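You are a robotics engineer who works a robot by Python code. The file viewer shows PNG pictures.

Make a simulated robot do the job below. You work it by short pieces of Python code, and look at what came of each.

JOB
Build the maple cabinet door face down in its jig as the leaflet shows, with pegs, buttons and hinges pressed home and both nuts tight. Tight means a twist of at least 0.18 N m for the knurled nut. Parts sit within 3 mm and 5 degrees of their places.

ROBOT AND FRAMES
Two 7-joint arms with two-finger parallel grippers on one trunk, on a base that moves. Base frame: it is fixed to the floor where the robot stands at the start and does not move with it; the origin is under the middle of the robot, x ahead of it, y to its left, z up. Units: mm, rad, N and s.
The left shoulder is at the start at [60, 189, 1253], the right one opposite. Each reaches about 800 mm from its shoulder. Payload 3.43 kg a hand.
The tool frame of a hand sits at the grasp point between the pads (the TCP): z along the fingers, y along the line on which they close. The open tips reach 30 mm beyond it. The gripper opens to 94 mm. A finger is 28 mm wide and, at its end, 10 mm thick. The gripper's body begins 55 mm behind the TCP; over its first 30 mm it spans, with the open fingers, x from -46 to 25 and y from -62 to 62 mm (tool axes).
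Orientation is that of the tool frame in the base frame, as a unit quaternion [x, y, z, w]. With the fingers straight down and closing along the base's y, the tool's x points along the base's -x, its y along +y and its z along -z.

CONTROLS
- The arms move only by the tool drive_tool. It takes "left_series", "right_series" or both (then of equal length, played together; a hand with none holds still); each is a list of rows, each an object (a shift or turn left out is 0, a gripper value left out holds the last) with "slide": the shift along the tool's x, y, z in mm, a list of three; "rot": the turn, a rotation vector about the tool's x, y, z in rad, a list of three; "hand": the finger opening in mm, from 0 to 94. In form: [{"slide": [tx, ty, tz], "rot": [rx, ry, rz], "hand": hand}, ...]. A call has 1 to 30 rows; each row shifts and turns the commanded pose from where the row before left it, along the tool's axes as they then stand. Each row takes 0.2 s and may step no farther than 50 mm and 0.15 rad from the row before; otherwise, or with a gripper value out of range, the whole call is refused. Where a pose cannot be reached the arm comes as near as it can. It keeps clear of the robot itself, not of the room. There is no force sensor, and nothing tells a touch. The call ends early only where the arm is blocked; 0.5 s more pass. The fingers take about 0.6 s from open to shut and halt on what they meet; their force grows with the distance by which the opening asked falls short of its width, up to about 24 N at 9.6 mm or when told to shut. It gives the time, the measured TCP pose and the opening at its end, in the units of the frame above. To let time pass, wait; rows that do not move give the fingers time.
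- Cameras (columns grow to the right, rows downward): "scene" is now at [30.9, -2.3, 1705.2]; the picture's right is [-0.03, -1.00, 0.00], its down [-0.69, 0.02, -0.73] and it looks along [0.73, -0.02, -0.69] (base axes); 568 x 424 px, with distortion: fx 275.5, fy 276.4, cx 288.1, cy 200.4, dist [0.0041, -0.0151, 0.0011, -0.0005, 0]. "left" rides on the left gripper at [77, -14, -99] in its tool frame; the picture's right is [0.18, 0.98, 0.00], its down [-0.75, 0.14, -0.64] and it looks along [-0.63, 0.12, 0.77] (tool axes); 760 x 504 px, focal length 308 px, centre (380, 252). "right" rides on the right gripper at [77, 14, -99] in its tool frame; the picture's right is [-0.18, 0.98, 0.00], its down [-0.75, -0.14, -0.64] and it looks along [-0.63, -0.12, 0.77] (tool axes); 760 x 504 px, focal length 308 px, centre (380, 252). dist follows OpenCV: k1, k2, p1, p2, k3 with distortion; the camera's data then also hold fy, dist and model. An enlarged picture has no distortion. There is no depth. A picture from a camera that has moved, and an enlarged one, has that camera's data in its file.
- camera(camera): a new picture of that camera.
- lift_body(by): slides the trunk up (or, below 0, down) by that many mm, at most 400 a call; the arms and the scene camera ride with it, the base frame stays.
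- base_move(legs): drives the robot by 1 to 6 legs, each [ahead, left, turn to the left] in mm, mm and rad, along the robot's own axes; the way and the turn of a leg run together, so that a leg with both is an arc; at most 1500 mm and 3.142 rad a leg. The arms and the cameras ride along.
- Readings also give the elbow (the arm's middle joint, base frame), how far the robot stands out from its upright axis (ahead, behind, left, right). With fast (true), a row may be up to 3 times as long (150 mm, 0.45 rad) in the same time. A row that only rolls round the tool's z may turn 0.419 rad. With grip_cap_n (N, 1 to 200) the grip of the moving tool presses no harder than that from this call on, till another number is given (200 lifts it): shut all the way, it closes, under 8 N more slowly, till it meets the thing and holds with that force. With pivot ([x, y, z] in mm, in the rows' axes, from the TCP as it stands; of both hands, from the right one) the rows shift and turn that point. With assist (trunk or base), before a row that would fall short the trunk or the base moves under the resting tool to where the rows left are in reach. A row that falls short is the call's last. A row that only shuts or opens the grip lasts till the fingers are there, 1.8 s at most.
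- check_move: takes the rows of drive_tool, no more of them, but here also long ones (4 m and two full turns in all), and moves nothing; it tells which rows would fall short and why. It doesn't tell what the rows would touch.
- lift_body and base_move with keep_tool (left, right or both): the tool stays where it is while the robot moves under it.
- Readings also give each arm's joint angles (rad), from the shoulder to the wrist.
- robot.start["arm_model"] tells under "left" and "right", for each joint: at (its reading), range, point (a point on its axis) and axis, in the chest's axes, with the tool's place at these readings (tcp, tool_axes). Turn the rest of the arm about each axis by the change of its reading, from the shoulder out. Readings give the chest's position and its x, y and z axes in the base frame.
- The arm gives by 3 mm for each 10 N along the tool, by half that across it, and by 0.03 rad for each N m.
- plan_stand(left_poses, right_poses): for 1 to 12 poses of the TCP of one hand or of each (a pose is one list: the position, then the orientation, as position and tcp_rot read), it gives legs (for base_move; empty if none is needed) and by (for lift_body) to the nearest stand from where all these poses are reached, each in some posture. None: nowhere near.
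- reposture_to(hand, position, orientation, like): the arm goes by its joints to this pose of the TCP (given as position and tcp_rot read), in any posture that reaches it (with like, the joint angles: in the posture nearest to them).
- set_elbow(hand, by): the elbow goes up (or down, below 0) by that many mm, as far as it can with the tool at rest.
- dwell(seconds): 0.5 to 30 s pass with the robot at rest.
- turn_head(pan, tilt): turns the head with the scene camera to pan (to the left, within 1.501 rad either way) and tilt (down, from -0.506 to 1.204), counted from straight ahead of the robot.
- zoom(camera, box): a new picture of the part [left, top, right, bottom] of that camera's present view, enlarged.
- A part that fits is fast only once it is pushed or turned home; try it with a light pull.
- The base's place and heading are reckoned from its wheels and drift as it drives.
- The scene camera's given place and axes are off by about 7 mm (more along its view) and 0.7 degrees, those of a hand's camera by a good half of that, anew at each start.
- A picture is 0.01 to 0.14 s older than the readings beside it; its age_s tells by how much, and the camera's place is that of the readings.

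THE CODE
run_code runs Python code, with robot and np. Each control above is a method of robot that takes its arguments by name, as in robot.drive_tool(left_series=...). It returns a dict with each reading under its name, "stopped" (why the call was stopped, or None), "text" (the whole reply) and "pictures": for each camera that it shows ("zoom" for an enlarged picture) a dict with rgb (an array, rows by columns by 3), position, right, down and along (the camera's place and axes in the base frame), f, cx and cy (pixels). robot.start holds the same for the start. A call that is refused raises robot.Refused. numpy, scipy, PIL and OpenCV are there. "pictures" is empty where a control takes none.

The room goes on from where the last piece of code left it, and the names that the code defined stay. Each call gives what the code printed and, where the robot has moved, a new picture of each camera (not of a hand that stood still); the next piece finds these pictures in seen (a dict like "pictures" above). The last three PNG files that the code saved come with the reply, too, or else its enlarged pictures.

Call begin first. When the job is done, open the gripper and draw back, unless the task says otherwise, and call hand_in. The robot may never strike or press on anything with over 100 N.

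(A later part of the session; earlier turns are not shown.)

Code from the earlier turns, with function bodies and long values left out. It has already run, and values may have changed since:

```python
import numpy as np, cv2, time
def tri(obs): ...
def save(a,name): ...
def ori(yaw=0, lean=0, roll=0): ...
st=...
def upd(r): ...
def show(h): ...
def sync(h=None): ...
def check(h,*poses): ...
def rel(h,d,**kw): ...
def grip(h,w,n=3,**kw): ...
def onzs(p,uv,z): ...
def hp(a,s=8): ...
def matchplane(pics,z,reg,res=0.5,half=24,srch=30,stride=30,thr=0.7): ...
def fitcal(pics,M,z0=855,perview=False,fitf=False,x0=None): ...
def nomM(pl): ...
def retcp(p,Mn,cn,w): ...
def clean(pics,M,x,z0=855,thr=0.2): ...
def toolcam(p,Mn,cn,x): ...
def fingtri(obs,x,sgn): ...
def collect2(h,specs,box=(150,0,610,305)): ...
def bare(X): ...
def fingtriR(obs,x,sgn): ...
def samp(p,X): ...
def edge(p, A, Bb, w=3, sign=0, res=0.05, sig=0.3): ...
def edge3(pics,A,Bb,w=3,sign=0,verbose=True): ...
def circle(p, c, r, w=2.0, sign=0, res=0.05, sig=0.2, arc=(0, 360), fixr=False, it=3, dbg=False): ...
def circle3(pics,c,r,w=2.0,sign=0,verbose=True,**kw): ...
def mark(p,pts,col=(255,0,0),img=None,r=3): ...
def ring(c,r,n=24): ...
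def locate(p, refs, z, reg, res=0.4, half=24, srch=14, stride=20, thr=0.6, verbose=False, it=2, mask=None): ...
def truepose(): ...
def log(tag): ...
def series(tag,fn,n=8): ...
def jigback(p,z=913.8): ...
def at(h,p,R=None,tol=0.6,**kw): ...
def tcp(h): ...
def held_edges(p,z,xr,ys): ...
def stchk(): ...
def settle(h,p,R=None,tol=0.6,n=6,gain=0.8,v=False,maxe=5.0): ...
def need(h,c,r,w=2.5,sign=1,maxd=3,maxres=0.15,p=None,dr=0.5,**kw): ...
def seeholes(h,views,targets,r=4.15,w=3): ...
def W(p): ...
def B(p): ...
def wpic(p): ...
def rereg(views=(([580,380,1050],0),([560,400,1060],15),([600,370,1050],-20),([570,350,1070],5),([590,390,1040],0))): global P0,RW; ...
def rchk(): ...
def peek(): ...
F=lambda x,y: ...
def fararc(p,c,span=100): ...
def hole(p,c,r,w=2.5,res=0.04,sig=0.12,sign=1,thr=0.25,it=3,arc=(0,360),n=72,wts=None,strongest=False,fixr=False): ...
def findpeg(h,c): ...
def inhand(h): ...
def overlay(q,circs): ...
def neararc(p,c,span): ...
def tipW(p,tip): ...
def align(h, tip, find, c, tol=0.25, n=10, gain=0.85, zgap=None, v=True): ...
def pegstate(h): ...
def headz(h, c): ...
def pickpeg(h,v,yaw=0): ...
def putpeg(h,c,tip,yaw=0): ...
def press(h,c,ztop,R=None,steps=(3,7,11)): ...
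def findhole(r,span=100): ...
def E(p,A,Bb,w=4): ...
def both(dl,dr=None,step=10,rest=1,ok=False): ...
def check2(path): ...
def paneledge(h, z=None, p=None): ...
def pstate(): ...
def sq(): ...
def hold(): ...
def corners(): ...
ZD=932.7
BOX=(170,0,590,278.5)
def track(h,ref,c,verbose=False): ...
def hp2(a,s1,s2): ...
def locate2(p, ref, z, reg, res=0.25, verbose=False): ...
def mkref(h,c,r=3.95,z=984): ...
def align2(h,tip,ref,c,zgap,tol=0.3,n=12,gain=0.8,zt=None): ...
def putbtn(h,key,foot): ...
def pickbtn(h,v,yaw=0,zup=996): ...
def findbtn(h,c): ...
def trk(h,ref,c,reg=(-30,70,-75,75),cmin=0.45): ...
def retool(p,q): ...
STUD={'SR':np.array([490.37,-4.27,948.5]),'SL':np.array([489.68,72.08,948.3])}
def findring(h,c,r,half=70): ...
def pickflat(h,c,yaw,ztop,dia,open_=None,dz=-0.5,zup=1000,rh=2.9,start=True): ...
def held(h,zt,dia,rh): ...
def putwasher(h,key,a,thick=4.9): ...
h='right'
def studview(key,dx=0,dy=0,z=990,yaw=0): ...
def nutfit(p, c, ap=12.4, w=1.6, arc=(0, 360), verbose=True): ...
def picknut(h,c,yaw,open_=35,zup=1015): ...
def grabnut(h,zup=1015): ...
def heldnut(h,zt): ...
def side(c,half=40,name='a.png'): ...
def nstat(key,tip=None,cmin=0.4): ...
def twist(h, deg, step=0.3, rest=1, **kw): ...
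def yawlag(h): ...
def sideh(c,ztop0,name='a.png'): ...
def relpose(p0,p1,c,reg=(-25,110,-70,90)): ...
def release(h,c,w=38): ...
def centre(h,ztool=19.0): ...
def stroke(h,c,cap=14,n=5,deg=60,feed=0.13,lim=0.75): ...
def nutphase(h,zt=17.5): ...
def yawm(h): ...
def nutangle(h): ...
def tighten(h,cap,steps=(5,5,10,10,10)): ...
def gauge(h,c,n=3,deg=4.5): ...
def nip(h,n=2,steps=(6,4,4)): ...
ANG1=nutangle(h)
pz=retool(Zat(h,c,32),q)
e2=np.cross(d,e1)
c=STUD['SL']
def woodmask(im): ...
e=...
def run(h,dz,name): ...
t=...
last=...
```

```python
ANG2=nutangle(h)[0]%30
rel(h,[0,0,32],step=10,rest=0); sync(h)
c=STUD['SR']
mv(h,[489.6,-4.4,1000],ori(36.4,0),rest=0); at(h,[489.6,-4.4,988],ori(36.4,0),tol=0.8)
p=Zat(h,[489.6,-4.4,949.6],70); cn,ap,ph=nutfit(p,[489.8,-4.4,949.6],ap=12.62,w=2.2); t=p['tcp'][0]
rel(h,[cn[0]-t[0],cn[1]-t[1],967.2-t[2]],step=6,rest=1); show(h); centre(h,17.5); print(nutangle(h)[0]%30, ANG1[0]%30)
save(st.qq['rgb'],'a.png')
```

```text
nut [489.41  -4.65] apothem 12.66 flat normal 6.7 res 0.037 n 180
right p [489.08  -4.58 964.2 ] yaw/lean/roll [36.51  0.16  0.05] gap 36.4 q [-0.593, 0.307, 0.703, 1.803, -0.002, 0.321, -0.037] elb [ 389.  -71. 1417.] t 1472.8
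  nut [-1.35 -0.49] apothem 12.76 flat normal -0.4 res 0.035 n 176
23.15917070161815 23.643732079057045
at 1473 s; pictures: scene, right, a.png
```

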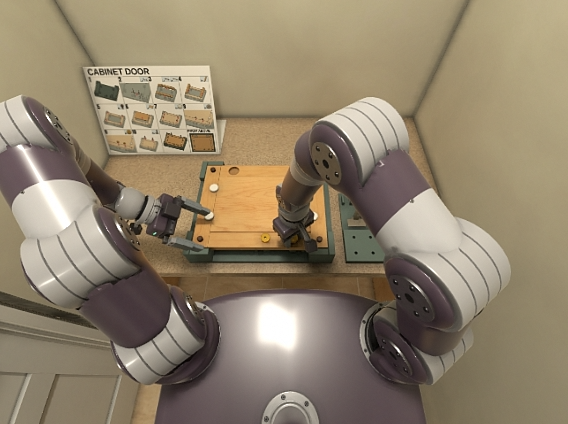

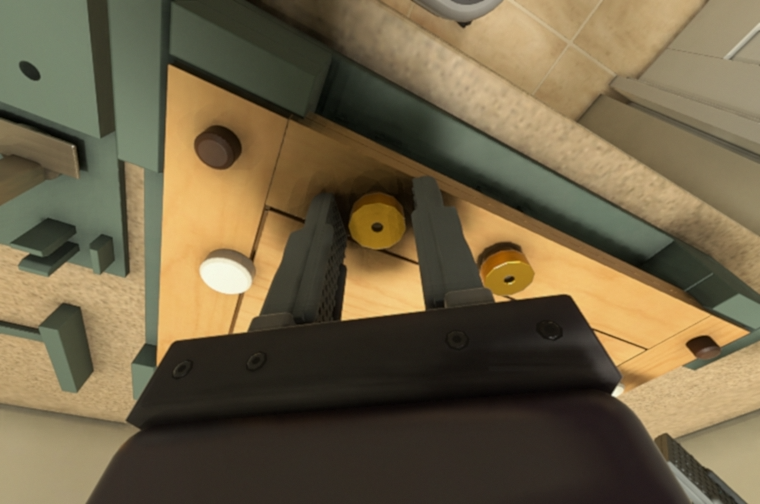

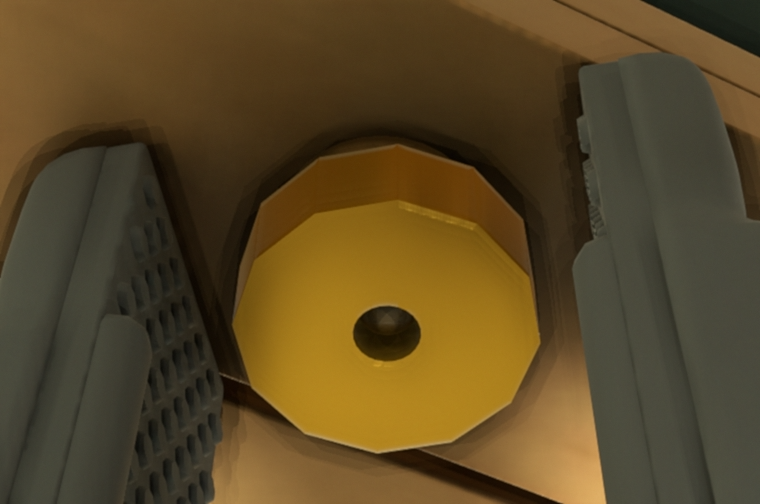

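```python
rel(h,[0,0,2.0],rest=1); print(tcp(h),'free lag %.2f'%yawlag(h))
last,_=nutangle(h); grip(h,0,n=1,grip_cap_n=200)
for k in range(6):
    twist(h,4,rest=1); a,ph=nutangle(h); d=(a-last+15)%30-15; last=a
    print('nut %.1f phase %.1f lag %.2f gap %.1f'%(d,ph,yawlag(h),st.last['right_finger_gap']))
    if abs(ph)>5.5: break
release(h,c,36); print(nutangle(h)[0]%30); pl=side(c,64,'a.png')
```

```text
[489.7   -5.12 966.68] free lag 0.11
nut 0.6 phase -3.2 lag 0.61 gap 24.6
nut 0.8 phase -6.5 lag 0.54 gap 24.7
  spring-back: shift [ 0.04 -0.24  0.15] rot [ 0.37  0.04 -0.8 ] cc 0.99 => 0.47 N m
24.806953014915052
at 1477 s; pictures: scene, right, a.png
```

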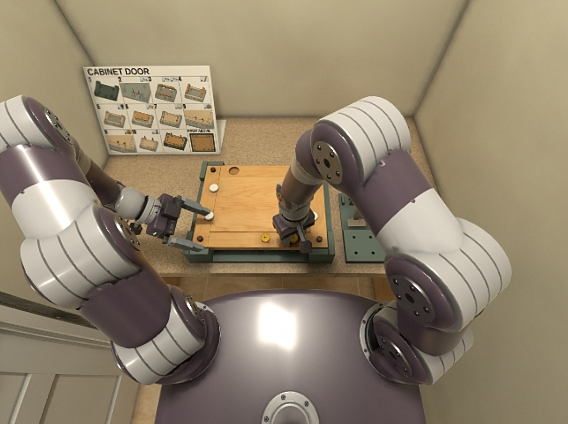

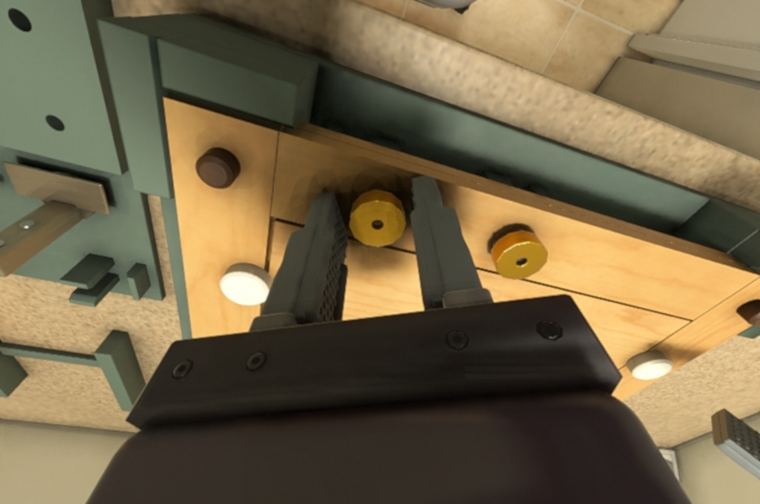

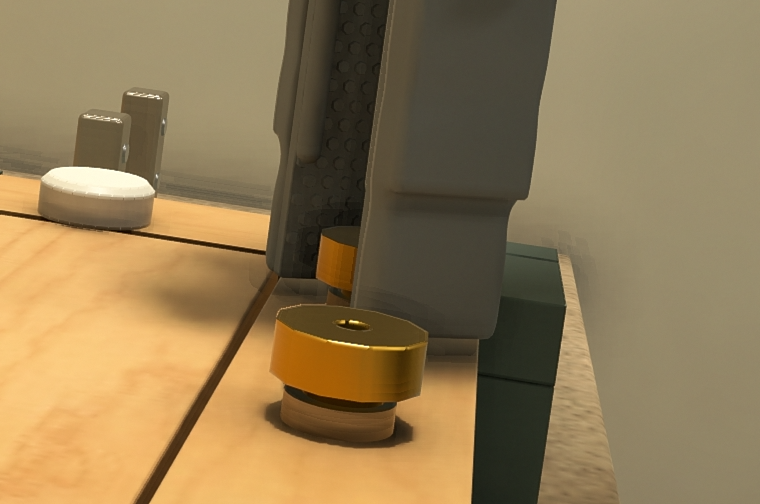

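```python
ANG1=nutangle(h)[0]%30
rel(h,[0,0,32],step=10,rest=0); sync(h)
mv(h,[520,-150,1040],ori(0,0),rest=0)
mv('left',[490,300,1060],ori(-90,45),rest=0)
mv('left',[560,380,1080],ori(0,0),rest=0)
print(check('left',([740,400,1020],ori(0,35))))
for hh,P,R in (('right',[744,-11.5,970],ori(0,0)),('right',[744,-11.5,1010],ori(0,10)),('right',[744,189.5,1010],ori(0,20)),('left',[594,-207,920],ori(0,0)),('left',[594,-207,1010],ori(0,0)),('left',[744,189.5,1010],ori(0,0))):
    print(hh,P,check(hh,(P,R)))
```

```text
every row is in reach
right [744, -11.5, 970] every row is in reach
right [744, -11.5, 1010] every row is in reach
right [744, 189.5, 1010] right hand would fall short: row 3 (row 3: joint 6 at its end (1 is at the shoulder); short by 7.0 mm and 0.0 rad; the last pose is in reach with the trunk moved by 50.0 mm; with assist the robot looks for a place from which the rows are in reach)
left [594, -207, 920] left hand would fall short: row 5 (row 5: the arm would meet the other arm; short by 113.0 mm and 0.0 rad; no clear posture reaches the last pose from here; it does with the base 0.0 mm ahead and -100.0 to the left and the trunk moved by 150.0; with assist the robot looks for a place from which the rows are in reach)
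left [594, -207, 1010] left hand would fall short: row 4 (row 4: the arm would meet the other arm; short by 100.0 mm and 0.0 rad; no clear posture reaches the last pose from here; it does with the base 0.0 mm ahead and -100.0 to the left; with assist the robot looks for a place from which the rows are in reach)
left [744, 189.5, 1010] every row is in reach
at 1484 s; pictures: scene, right, left, 3191_zoom.png
```

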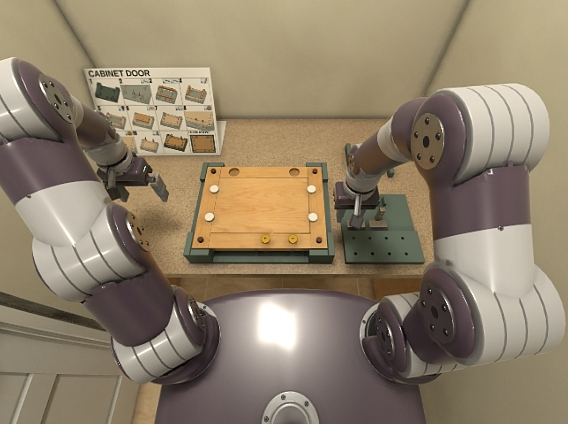

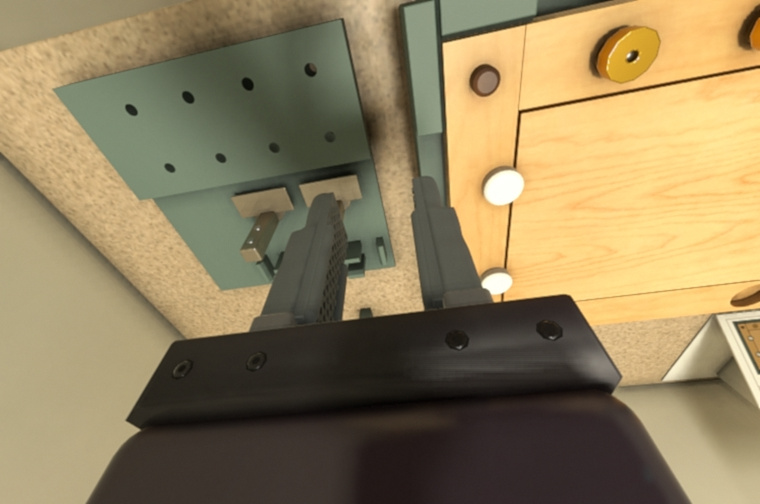

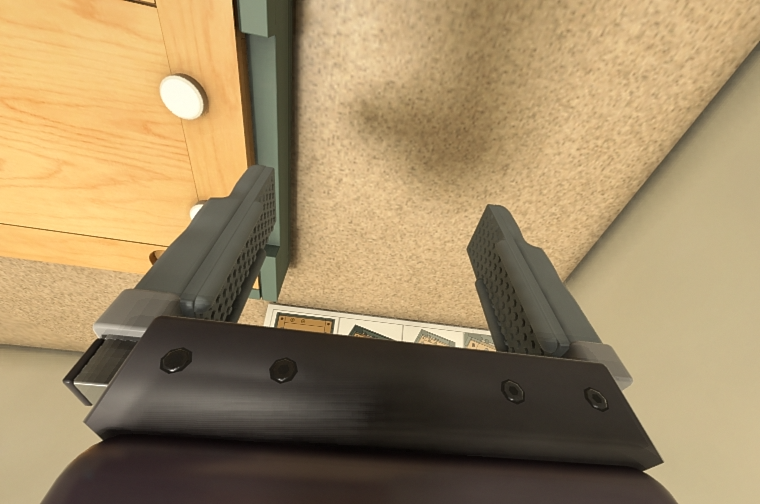

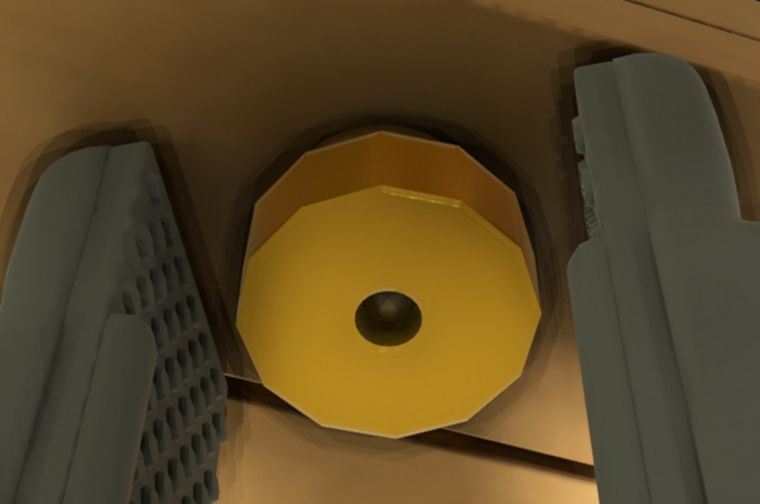

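```python
mv('left',[740,370,1020],ori(0,35),rest=2)
p=C('left'); save(np.ascontiguousarray(p['rgb'][::-1,::-1]),'a.png')
```

```text
at 1486 s; pictures: scene, left, a.png
```

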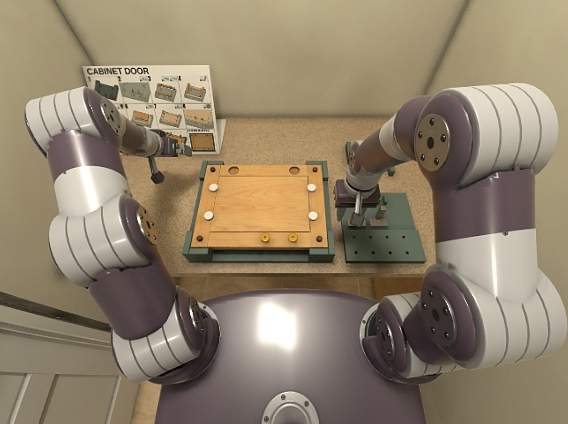

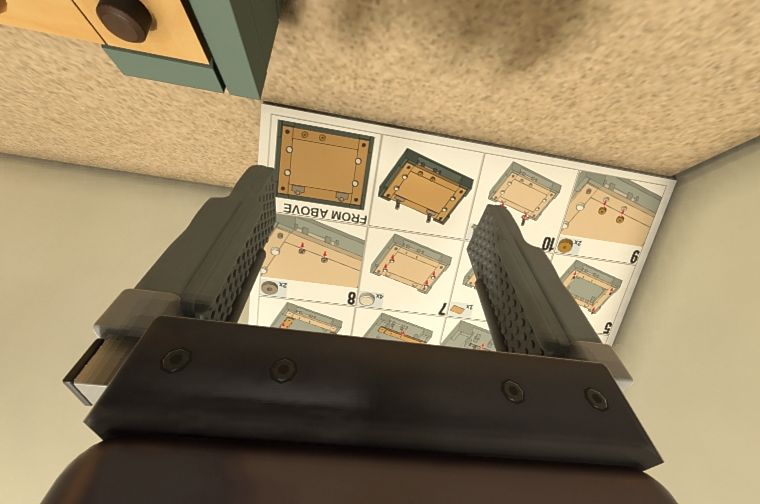

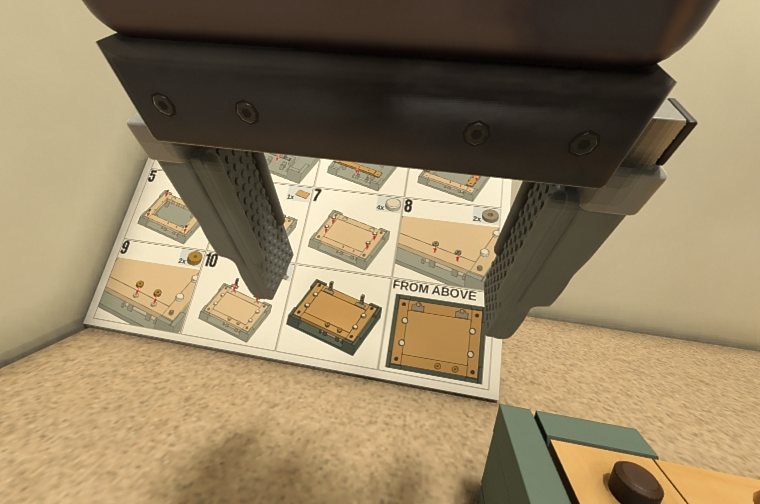

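```python
p=Z('left',(255,115,395,208+10)); save(np.ascontiguousarray(p['rgb'][::-1,::-1]),'a.png')
p=Z('left',(365,138,495,228)); save(np.ascontiguousarray(p['rgb'][::-1,::-1]),'b.png')
```

```text
at 1486 s; pictures: a.png, b.png
```

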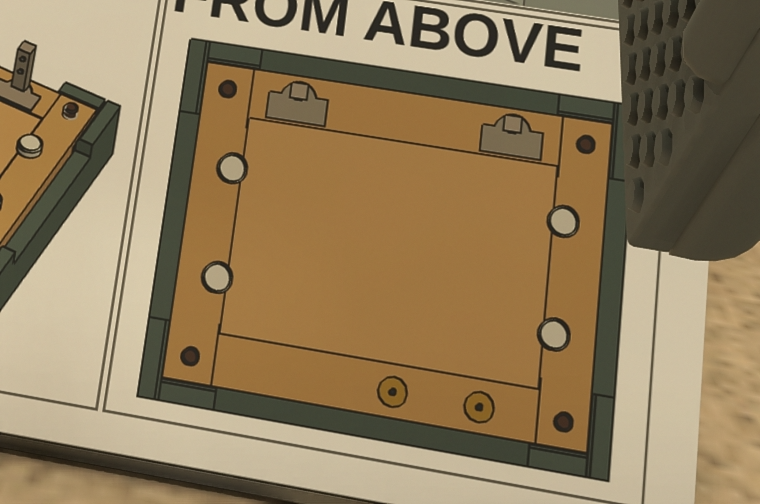

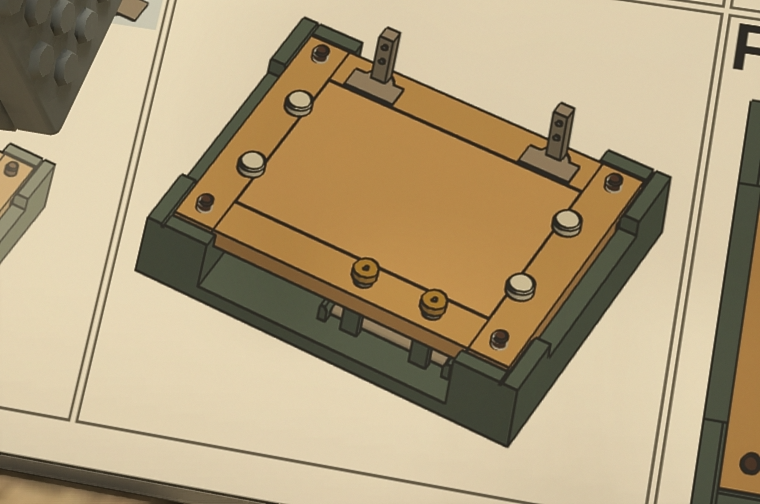

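```python
mv('left',[560,380,1080],ori(0,0),rest=0)
H0=np.array([588,-206,895.]); HV=[]
for P,y in (([620,-206,1000],0),([560,-206,1000],180),([590,-215,1000],-90),([560,-215,1000],-130)):
    mv(h,P,ori(y,0),hand=80,rest=3) if y!=180 else (mv(h,P,ori(90,0),rest=0),mv(h,P,ori(165,0),rest=3))
    if y==180: pass
    HV.append(Zat(h,H0,100))
    if y==180: mv(h,P,ori(60,0),rest=0); mv(h,P,ori(-20,0),rest=0)
save(np.concatenate([HV[0]['rgb'],HV[1]['rgb']],1),'a.png'); save(np.concatenate([HV[2]['rgb'],HV[3]['rgb']],1),'b.png'); show(h)
```

```text
right p [ 560.78 -213.93  999.5 ] yaw/lean/roll [-129.78    0.12   -0.23] gap 79.3 q [0.086, 0.234, 0.691, 1.745, -0.005, 0.471, 2.19] elb [ 407. -202. 1430.] t 1506.8
at 1507 s; pictures: scene, right, left, a.png, b.png
```

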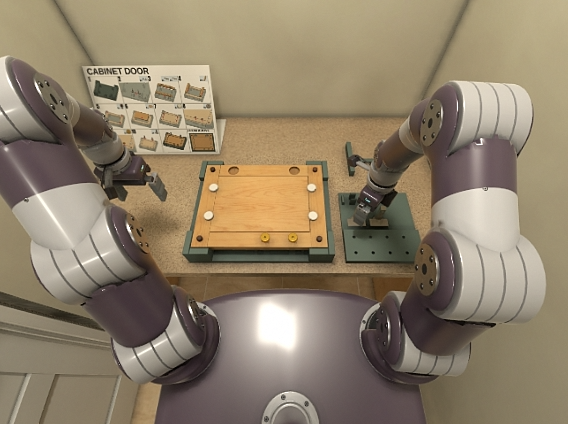

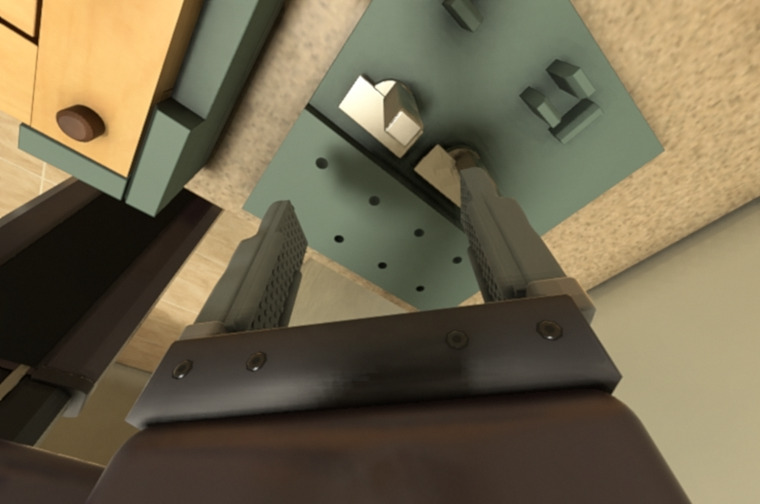

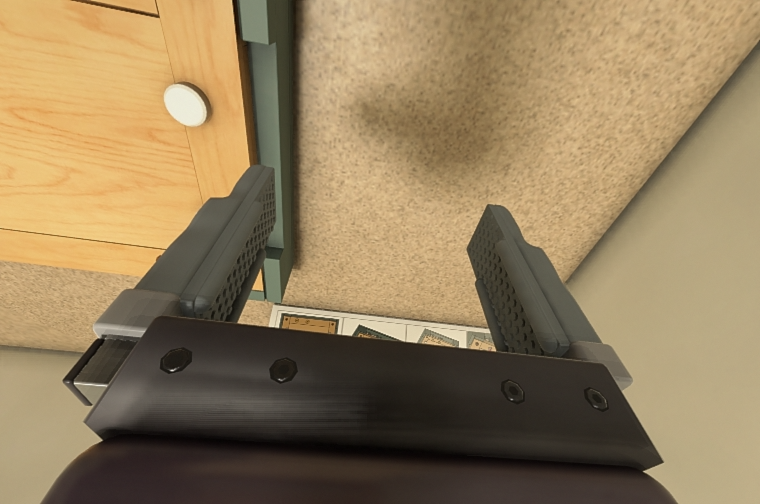

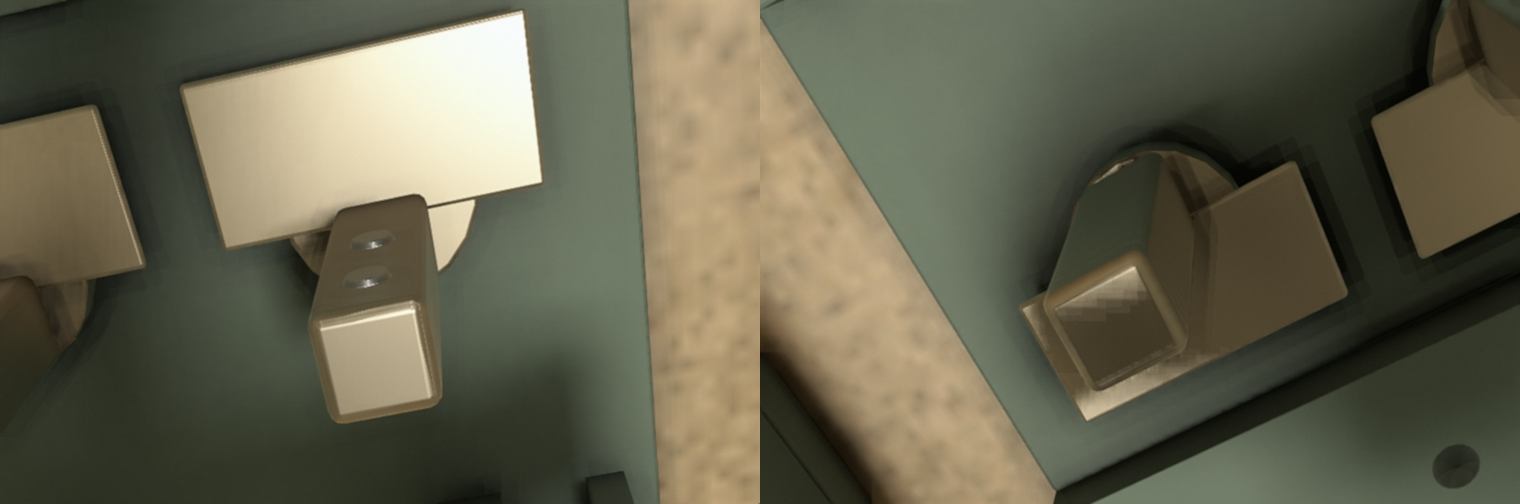

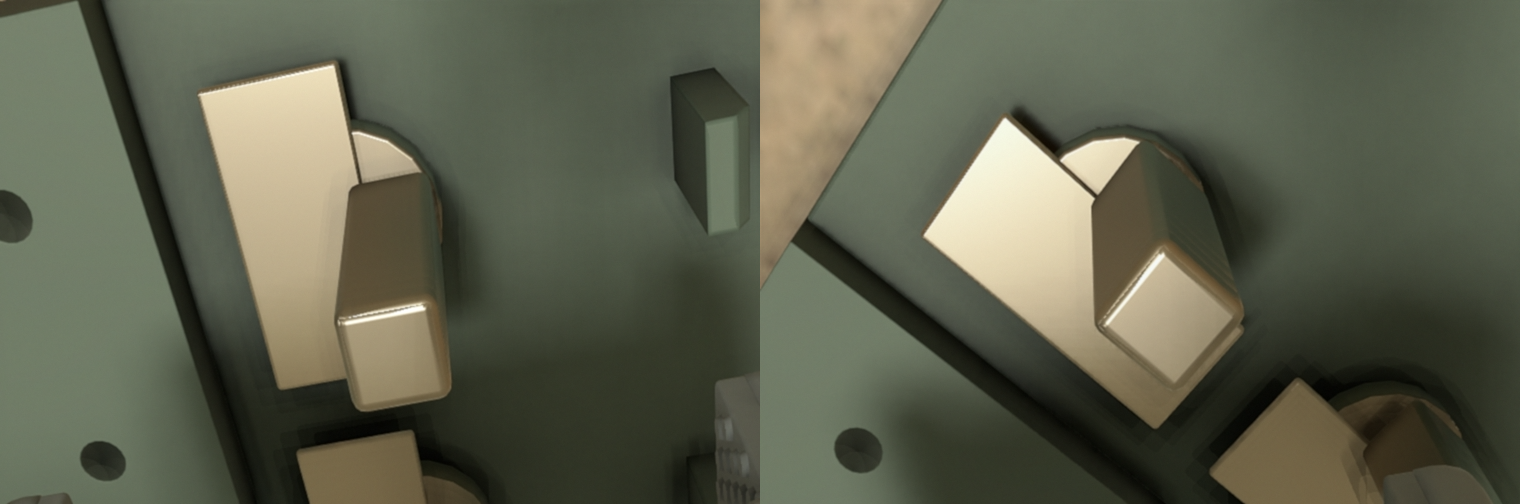

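```python
v0,v1,v2,v3=HV
obs={'FL':[(v0,523,12),(v1,1087-760,420),(v2,200,96),(v3,924-760,236)],
'FR':[(v0,181,88),(v1,1347-760,297),(v2,279,390),(v3,1157-760,429)],
'BL':[(v0,543,183),(v1,1020-760,307),(v2,336,63),(v3,1007-760,117)],
'BR':[(v0,226,249),(v1,1296-760,163),(v3,1244-760,328)],
'arm':[(v0,378,365),(v1,1118-760,327),(v2,392,360),(v3,1170-760,318)]}
for k,o in obs.items(): print(k,tri(o))
for z in (880.3,):
  for v in (v0,v1,v2,v3): pass
ims=[top(v,880.3,555,612,-240,-172,0.12,10) for v in (v0,v1,v2,v3)]
save(np.concatenate([np.concatenate(ims[:2],1),np.concatenate(ims[2:],1)],0),'a.png')
```

```text
FL (array([ 562.16, -178.93,  879.41]), [0.26, 0.53, 0.73, 1.03])
FR (array([ 562.12, -233.5 ,  880.22]), [0.31, 0.6, 0.75, 1.13])
BL (array([ 586.13, -178.63,  879.17]), [0.2, 0.45, 0.49, 0.81])
BR (array([ 586.45, -233.6 ,  877.88]), [0.28, 1.15, 0.88])
arm (array([ 591.01, -206.03,  939.03]), [0.53, 0.71, 1.06, 1.32])
at 1507 s; pictures: a.png
```

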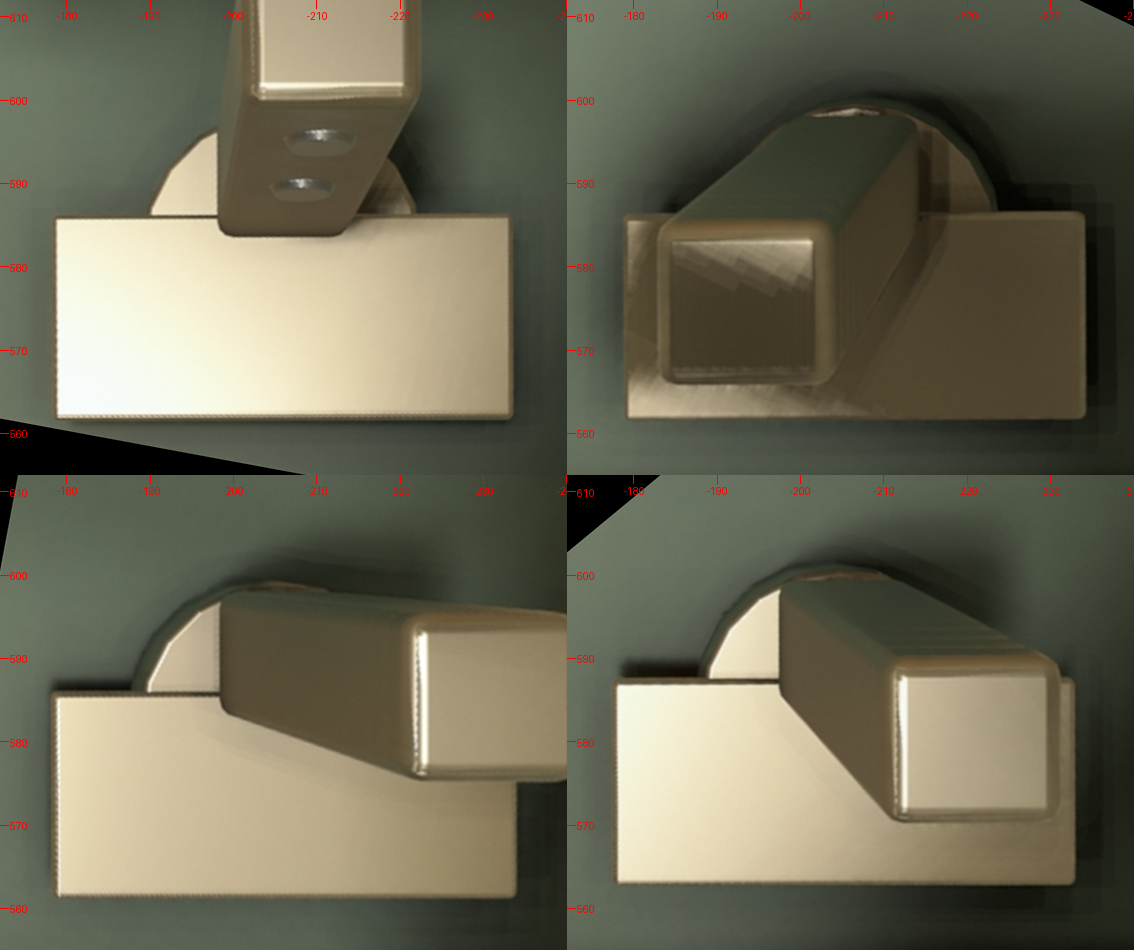

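```python
mv(h,[600,-200,1020],ori(-40,0),rest=0); mv(h,[680,-80,1020],ori(0,0),rest=0)
cR=np.array([735.5,-11.5,ZD])
at(h,[744,-11.5,992],ori(0,0),hand=80,tol=1.5); upd(robot.dwell(seconds=0.5)); pR=Z(h,BOX); show(h)
e=hole(pR,cR,17.5,w=3,thr=0.5,strongest=True,sign=0); print(e)
pz=Zat(h,cR,70); e2=hole(pz,cR,17.5,w=3,thr=0.5,strongest=True,sign=0); print(e2)
save(overlay(pz,[(e2[0],e2[1])]),'a.png'); save(top(pR,ZD,690,780,-100,60,0.2,10),'b.png')
```

```text
Traceback (most recent call last):
  File "code189", line 3, in <module>
    at(h,[744,-11.5,992],ori(0,0),hand=80,tol=1.5); upd(robot.dwell(seconds=0.5)); pR=Z(h,BOX); show(h)
    ~~^^^^^^^^^^^^^^^^^^^^^^^^^^^^^^^^^^^^^^^^^^^^
  File "code46", line 11, in at
    mv(h,p,R,rest=2,**kw); return settle(h,p,R,tol)
                                  ~~~~~~^^^^^^^^^^^
  File "code63", line 8, in settle
    if np.abs(e).max()>maxe or np.abs(tot+gain*e).max()>maxe+2 or np.linalg.norm(dr)>np.radians(3): raise Stop('not following: %s %s'%(e,np.degrees(dr)))
                                                                                                    ^^^^^^^^^^^^^^^^^^^^^^^^^^^^^^^^^^^^^^^^^^^^^^^^^^^^^
Stop: not following: [ 5.34  7.27 -4.61] [ 0.31  0.26 -0.26]
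at 1513 s; pictures: scene, right
```

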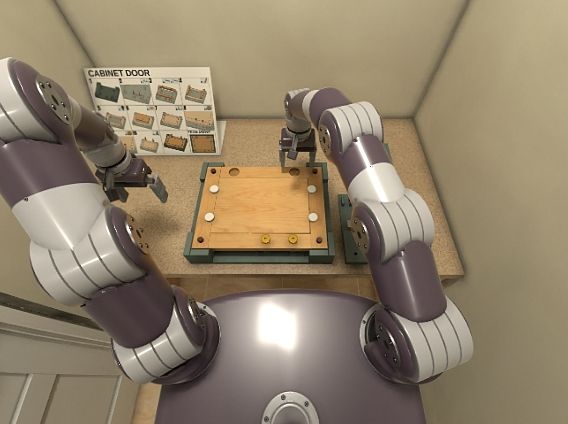

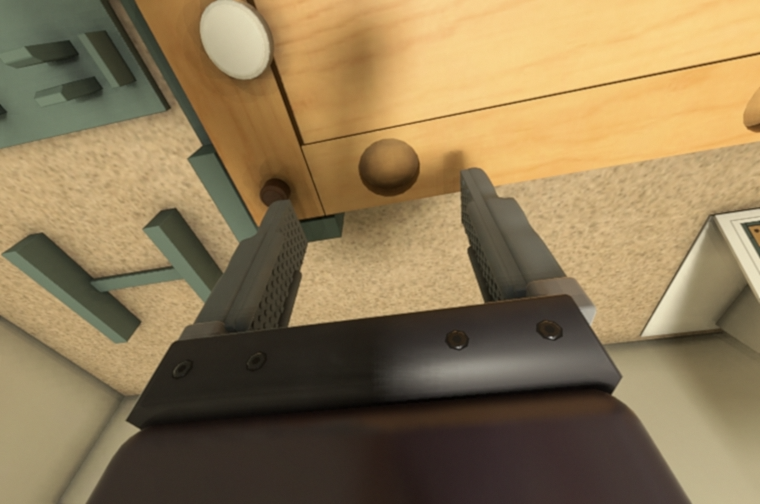

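```python
show(h); print(st.last['text'][:1500])
print({k:v for k,v in st.last.items() if 'chest' in k})
```

```text
right p [738.13 -19.   996.3 ] yaw/lean/roll [-0.25  0.29  0.3 ] gap 79.3 q [-0.309, 1.049, 0.087, 1.03, 0.005, 0.967, 0.316] elb [ 504.  -97. 1327.] t 1513.1
time_s: 1513.1
left_position: [382.6, 550.8, 1079.0]
left_tcp_rot: [-0.178, 0.984, -0.001, 0.003]
left_finger_gap: 93.7
left_joint angles: [0.513, 0.49, 0.028, 1.936, 0.007, 0.682, -0.534]
left_elbow: [251.8, 394.1, 1474.7]
right_position: [696.7, 242.4, 996.3]
right_tcp_rot: [-0.18, 0.984, 0.003, 0.002]
right_finger_gap: 79.3
right_joint angles: [-0.309, 1.049, 0.087, 1.03, 0.005, 0.967, 0.316]
right_elbow: [506.3, 85.8, 1327.1]
right hand out of reach, approached as far as the arm can: row 3 (row 3: joint 6 at its end (1 is at the shoulder); short by 9.0 mm and 0.0 rad)
right joints allow a turn about the tool's z of: [2.618, -3.316]
trunk travel left (down, up): [-780.0, 210.0]
robot x, y, heading: [151.1, 50.4, 0.372]
stands out: [625.0, 254.0, 439.0, 270.0]
chest position: [153.0, 57.2, 1211.9]
chest axes: [[0.9314, 0.364, -0.0018], [-0.364, 0.9314, -0.0009], [0.0013, 0.0015, 1.0]]
head pan, tilt: [0.0, 1.0]
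{'chest position': [153.0, 57.2, 1211.9], 'chest axes': [[0.9314, 0.364, -0.0018], [-0.364, 0.9314, -0.0009], [0.0013, 0.0015, 1.0]]}
at 1513 s; pictures: none, as the robot has not moved
```

```python
r=robot.lift_body(by=60); upd(r); sync()
mv(h,[700,-40,1050],ori(0,20),rest=1); show(h)
for L in (15,20,25):
    print(L,check(h,([742,-11.5,1010],ori(0,L)),([742,-11.5,965],ori(0,L))))
    print(L,check(h,([742,189.5,1010],ori(0,L)),([742,189.5,965],ori(0,L))))
    print(L,check(h,([591,-277,1010],ori(0,L)),([591,-277,912],ori(0,L)),([591,-206,912],ori(0,L))))
```

```text
right p [ 700.33  -40.49 1050.6 ] yaw/lean/roll [-0.15 20.01 -0.05] gap 79.3 q [-0.34, 0.651, 0.382, 1.508, -0.41, 0.293, 0.724] elb [ 459. -106. 1447.] t 1515.8
15 every row is in reach
15 right hand would fall short: row 2, 3 (row 2: joint 6 at its end (1 is at the shoulder); short by 16.0 mm and 0.0 rad; no clear posture reaches the last pose from here; it does with the base 100.0 mm ahead and 0.0 to the left; it does with the tool turned by [0.471, -0.209, 0.087] rad about the base axes; with assist the robot looks for a place from which the rows are in reach)
15 every row is in reach
20 every row is in reach
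20 every row is in reach
20 every row is in reach
25 every row is in reach
25 every row is in reach
25 every row is in reach
at 1516 s; pictures: scene, right, left
```

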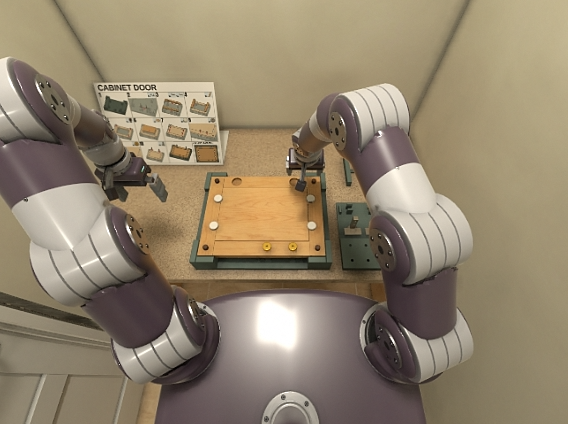

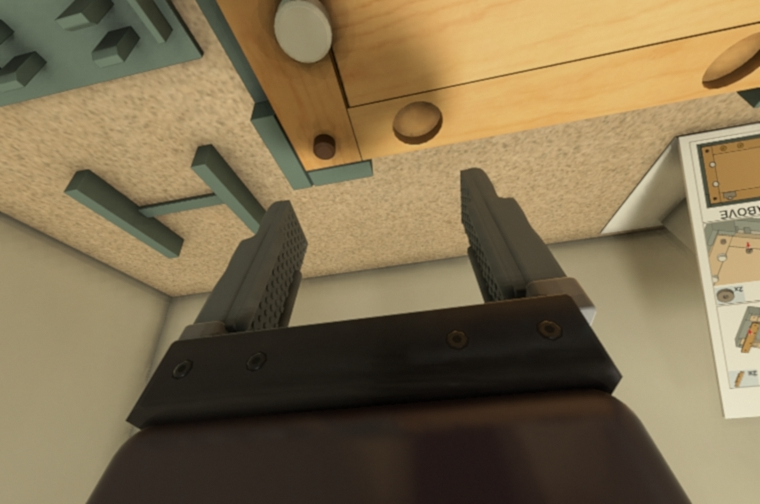

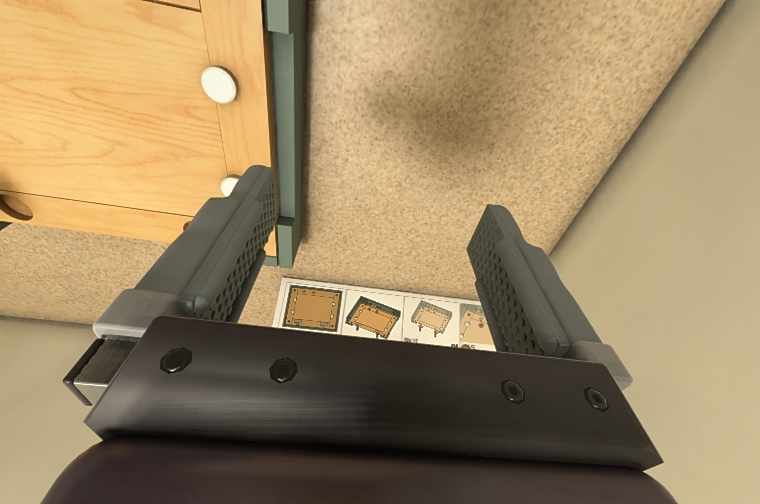

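```python
cR=np.array([735.5,-11.5,ZD])
mv(h,[735,-20,1020],ori(0,0),rest=0)
at(h,[744,-11.5,992],ori(0,0),hand=80,tol=1.5); upd(robot.dwell(seconds=0.5)); pR=Z(h,BOX); show(h)
e=hole(pR,cR,17.5,w=3,thr=0.5,strongest=True,sign=0); print(e)
pz=Zat(h,cR,70); e2=hole(pz,cR,17.5,w=3,thr=0.5,strongest=True,sign=0); print(e2)
save(overlay(pz,[(e2[0],e2[1])]),'a.png'); save(top(pR,ZD,690,780,-100,60,0.2,10),'b.png')
```

```text
right p [744.67 -10.59 992.6 ] yaw/lean/roll [-0.11 -0.11  0.02] gap 79.3 q [-0.318, 1.225, 0.068, 0.925, 0.003, 0.923, 0.326] elb [ 517.  -90. 1335.] t 1520.0
(array([735.3 , -10.45, 932.7 ]), 17.490321840526228, 0.06275210640499651)
(array([735.44, -10.38, 932.7 ]), 17.53474519398528, 0.061391552221174095)
at 1520 s; pictures: scene, right, a.png, b.png
```

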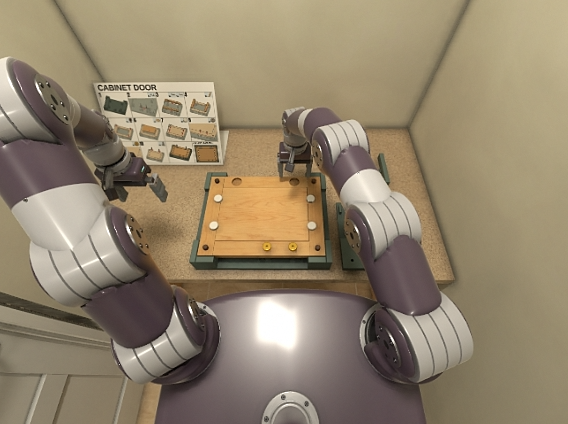

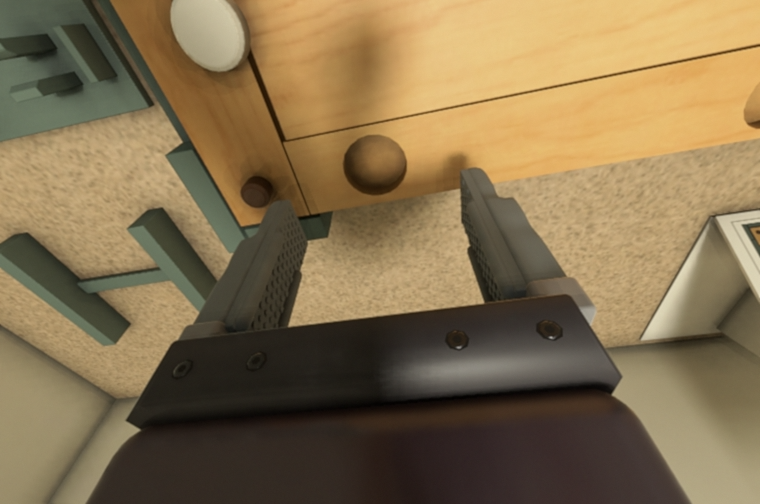

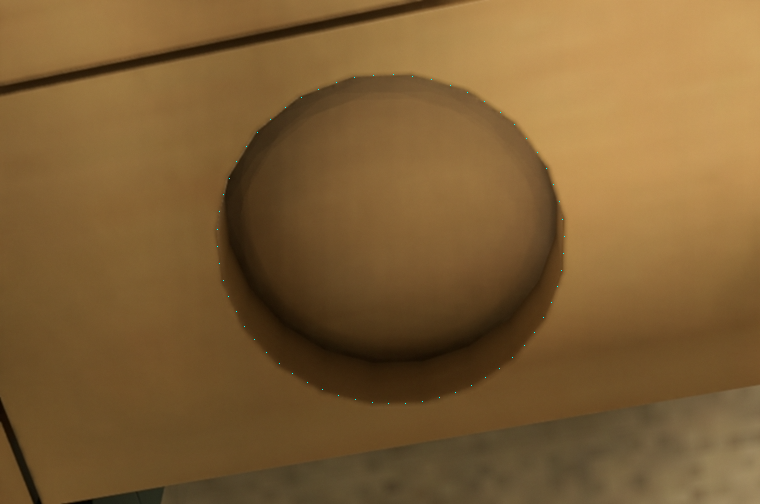

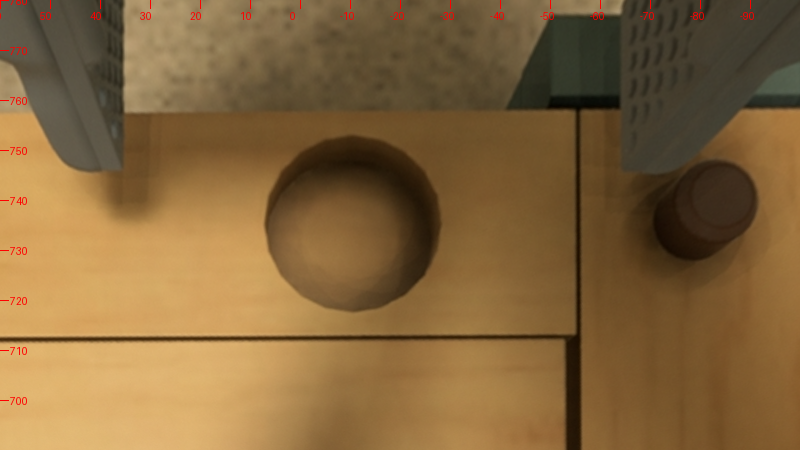

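```python
CUP={'R':(pR,np.array([735.35,-10.42,ZD]))}
mv(h,[720,-60,1020],ori(0,0),rest=0); mv(h,[591,-277,1020],ori(0,0),hand=34,rest=0)
at(h,[591,-277,985],ori(0,0),tol=1.0); show(h)
p=Zat(h,[580,-277,885],100); save(top(p,879.5,550,615,-315,-240,0.1,10),'a.png'); pH=p
```

```text
right p [ 591.71 -277.41  984.1 ] yaw/lean/roll [-0.   -0.02 -0.11] gap 34.4 q [0.248, 0.661, 0.454, 1.689, -0.003, 0.335, -0.237] elb [ 468. -251. 1435.] t 1525.8
at 1526 s; pictures: scene, right, a.png
```

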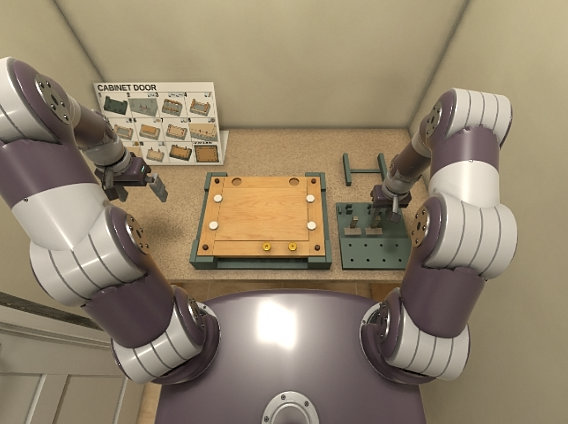

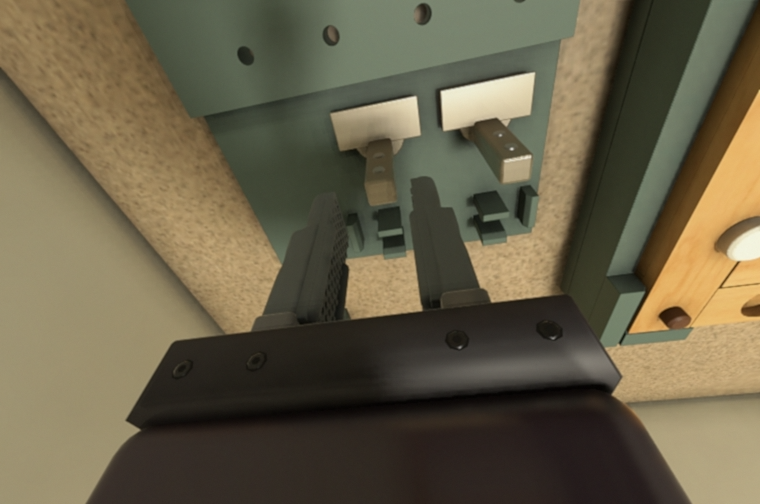

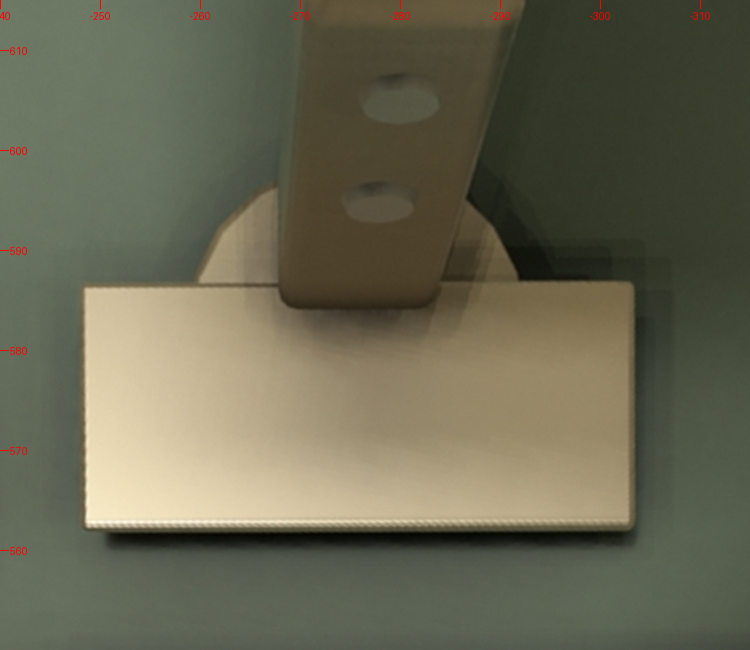

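```python
G=np.array([591.6,-275.8,915.])
at(h,[G[0],G[1],975],ori(0,0),tol=0.8); at(h,G,ori(0,0),step=15,tol=0.6); show(h)
p=Z(h,(280,110,480,242.6)); pG=p; save(top(p,879.5,550,615,-315,-240,0.1,10),'a.png')
```

```text
right p [ 592.89 -274.87  914.2 ] yaw/lean/roll [-0.   -0.11  0.02] gap 34.4 q [0.244, 0.857, 0.489, 1.56, 0.01, 0.236, -0.248] elb [ 496. -254. 1378.] t 1534.4
at 1534 s; pictures: scene, right, a.png
```

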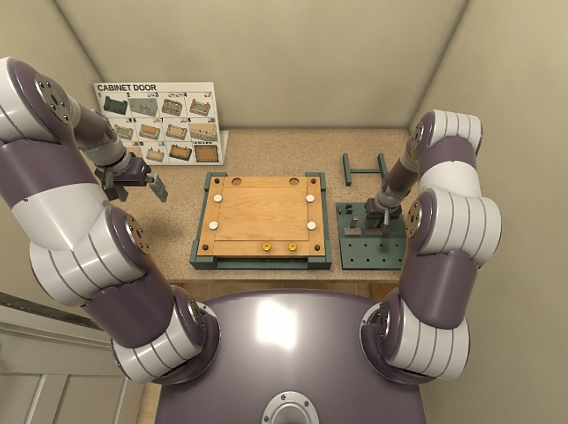

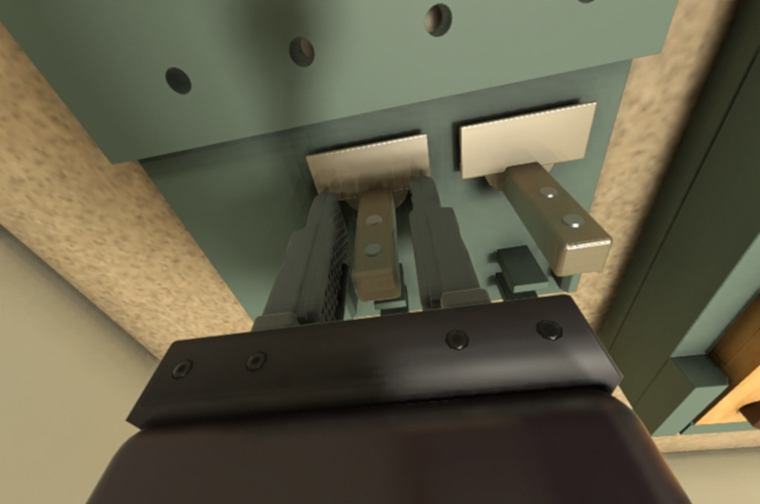

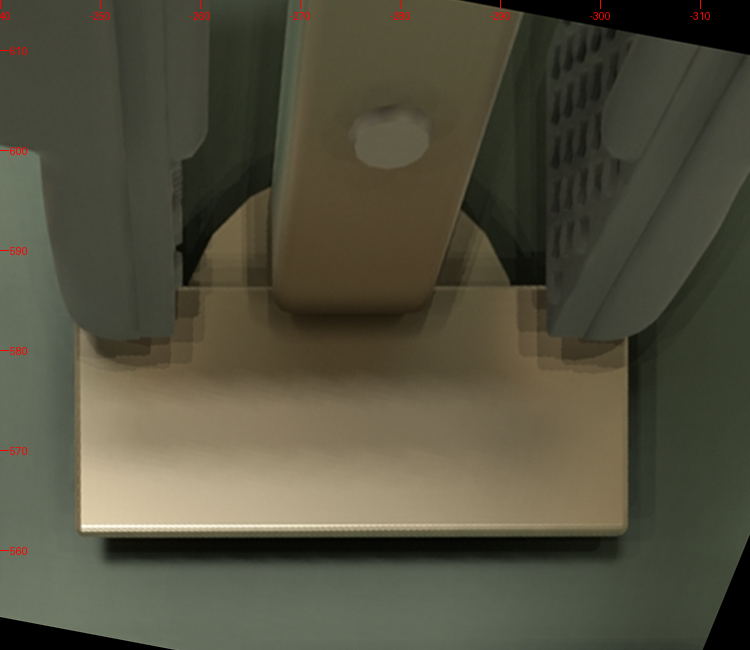

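```python
grip(h,0,n=1,grip_cap_n=200); print('gap',st.last['right_finger_gap']); tG=tcp(h); print(tG)
pG2=intool(Z(h,(280,110,480,242.6)))
rel(h,[0,0,15],step=5,rest=0); rel(h,[0,0,115],step=25,rest=2); show(h)
qH=intool(Z(h,(280,110,480,242.6))); zp=tG[2]-879.5; print(zp)
def toptool(q,z,x0,x1,y0,y1,res=0.1):
    xs=np.arange(x0,x1,res); ys=np.arange(y1,y0,-res); X,Y=np.meshgrid(xs,ys,indexing='ij'); v,ok=samp(q,np.stack([X,Y,np.full_like(X,z)],-1))
    im=np.ascontiguousarray(np.clip(v*ok[...,None],0,255).astype(np.uint8))
    for x in range(int(np.ceil(x0/5)*5),int(x1),5): k=int(round((x-x0)/res)); cv2.line(im,(0,k),(12,k),(255,0,0)); cv2.putText(im,str(x),(14,k+4),0,0.35,(255,0,0))
    for y in range(int(np.ceil(y0/5)*5),int(y1),5): k=int(round((y1-y)/res)); cv2.line(im,(k,0),(k,12),(255,0,0)); cv2.putText(im,str(y),(k-8,24),0,0.35,(255,0,0))
    return im
save(np.concatenate([toptool(pG2,zp,-15,38,-35,35),toptool(qH,zp,-15,38,-35,35)],1),'a.png')
```

```text
gap 15.6
[ 592.41 -274.91  914.68]
right p [ 591.8  -276.59 1043.  ] yaw/lean/roll [-0.    0.27  0.18] gap 15.6 q [0.246, 0.513, 0.412, 1.754, 0.009, 0.456, -0.248] elb [ 440. -242. 1477.] t 1537.8
35.17627629362869
at 1538 s; pictures: scene, right, a.png
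```

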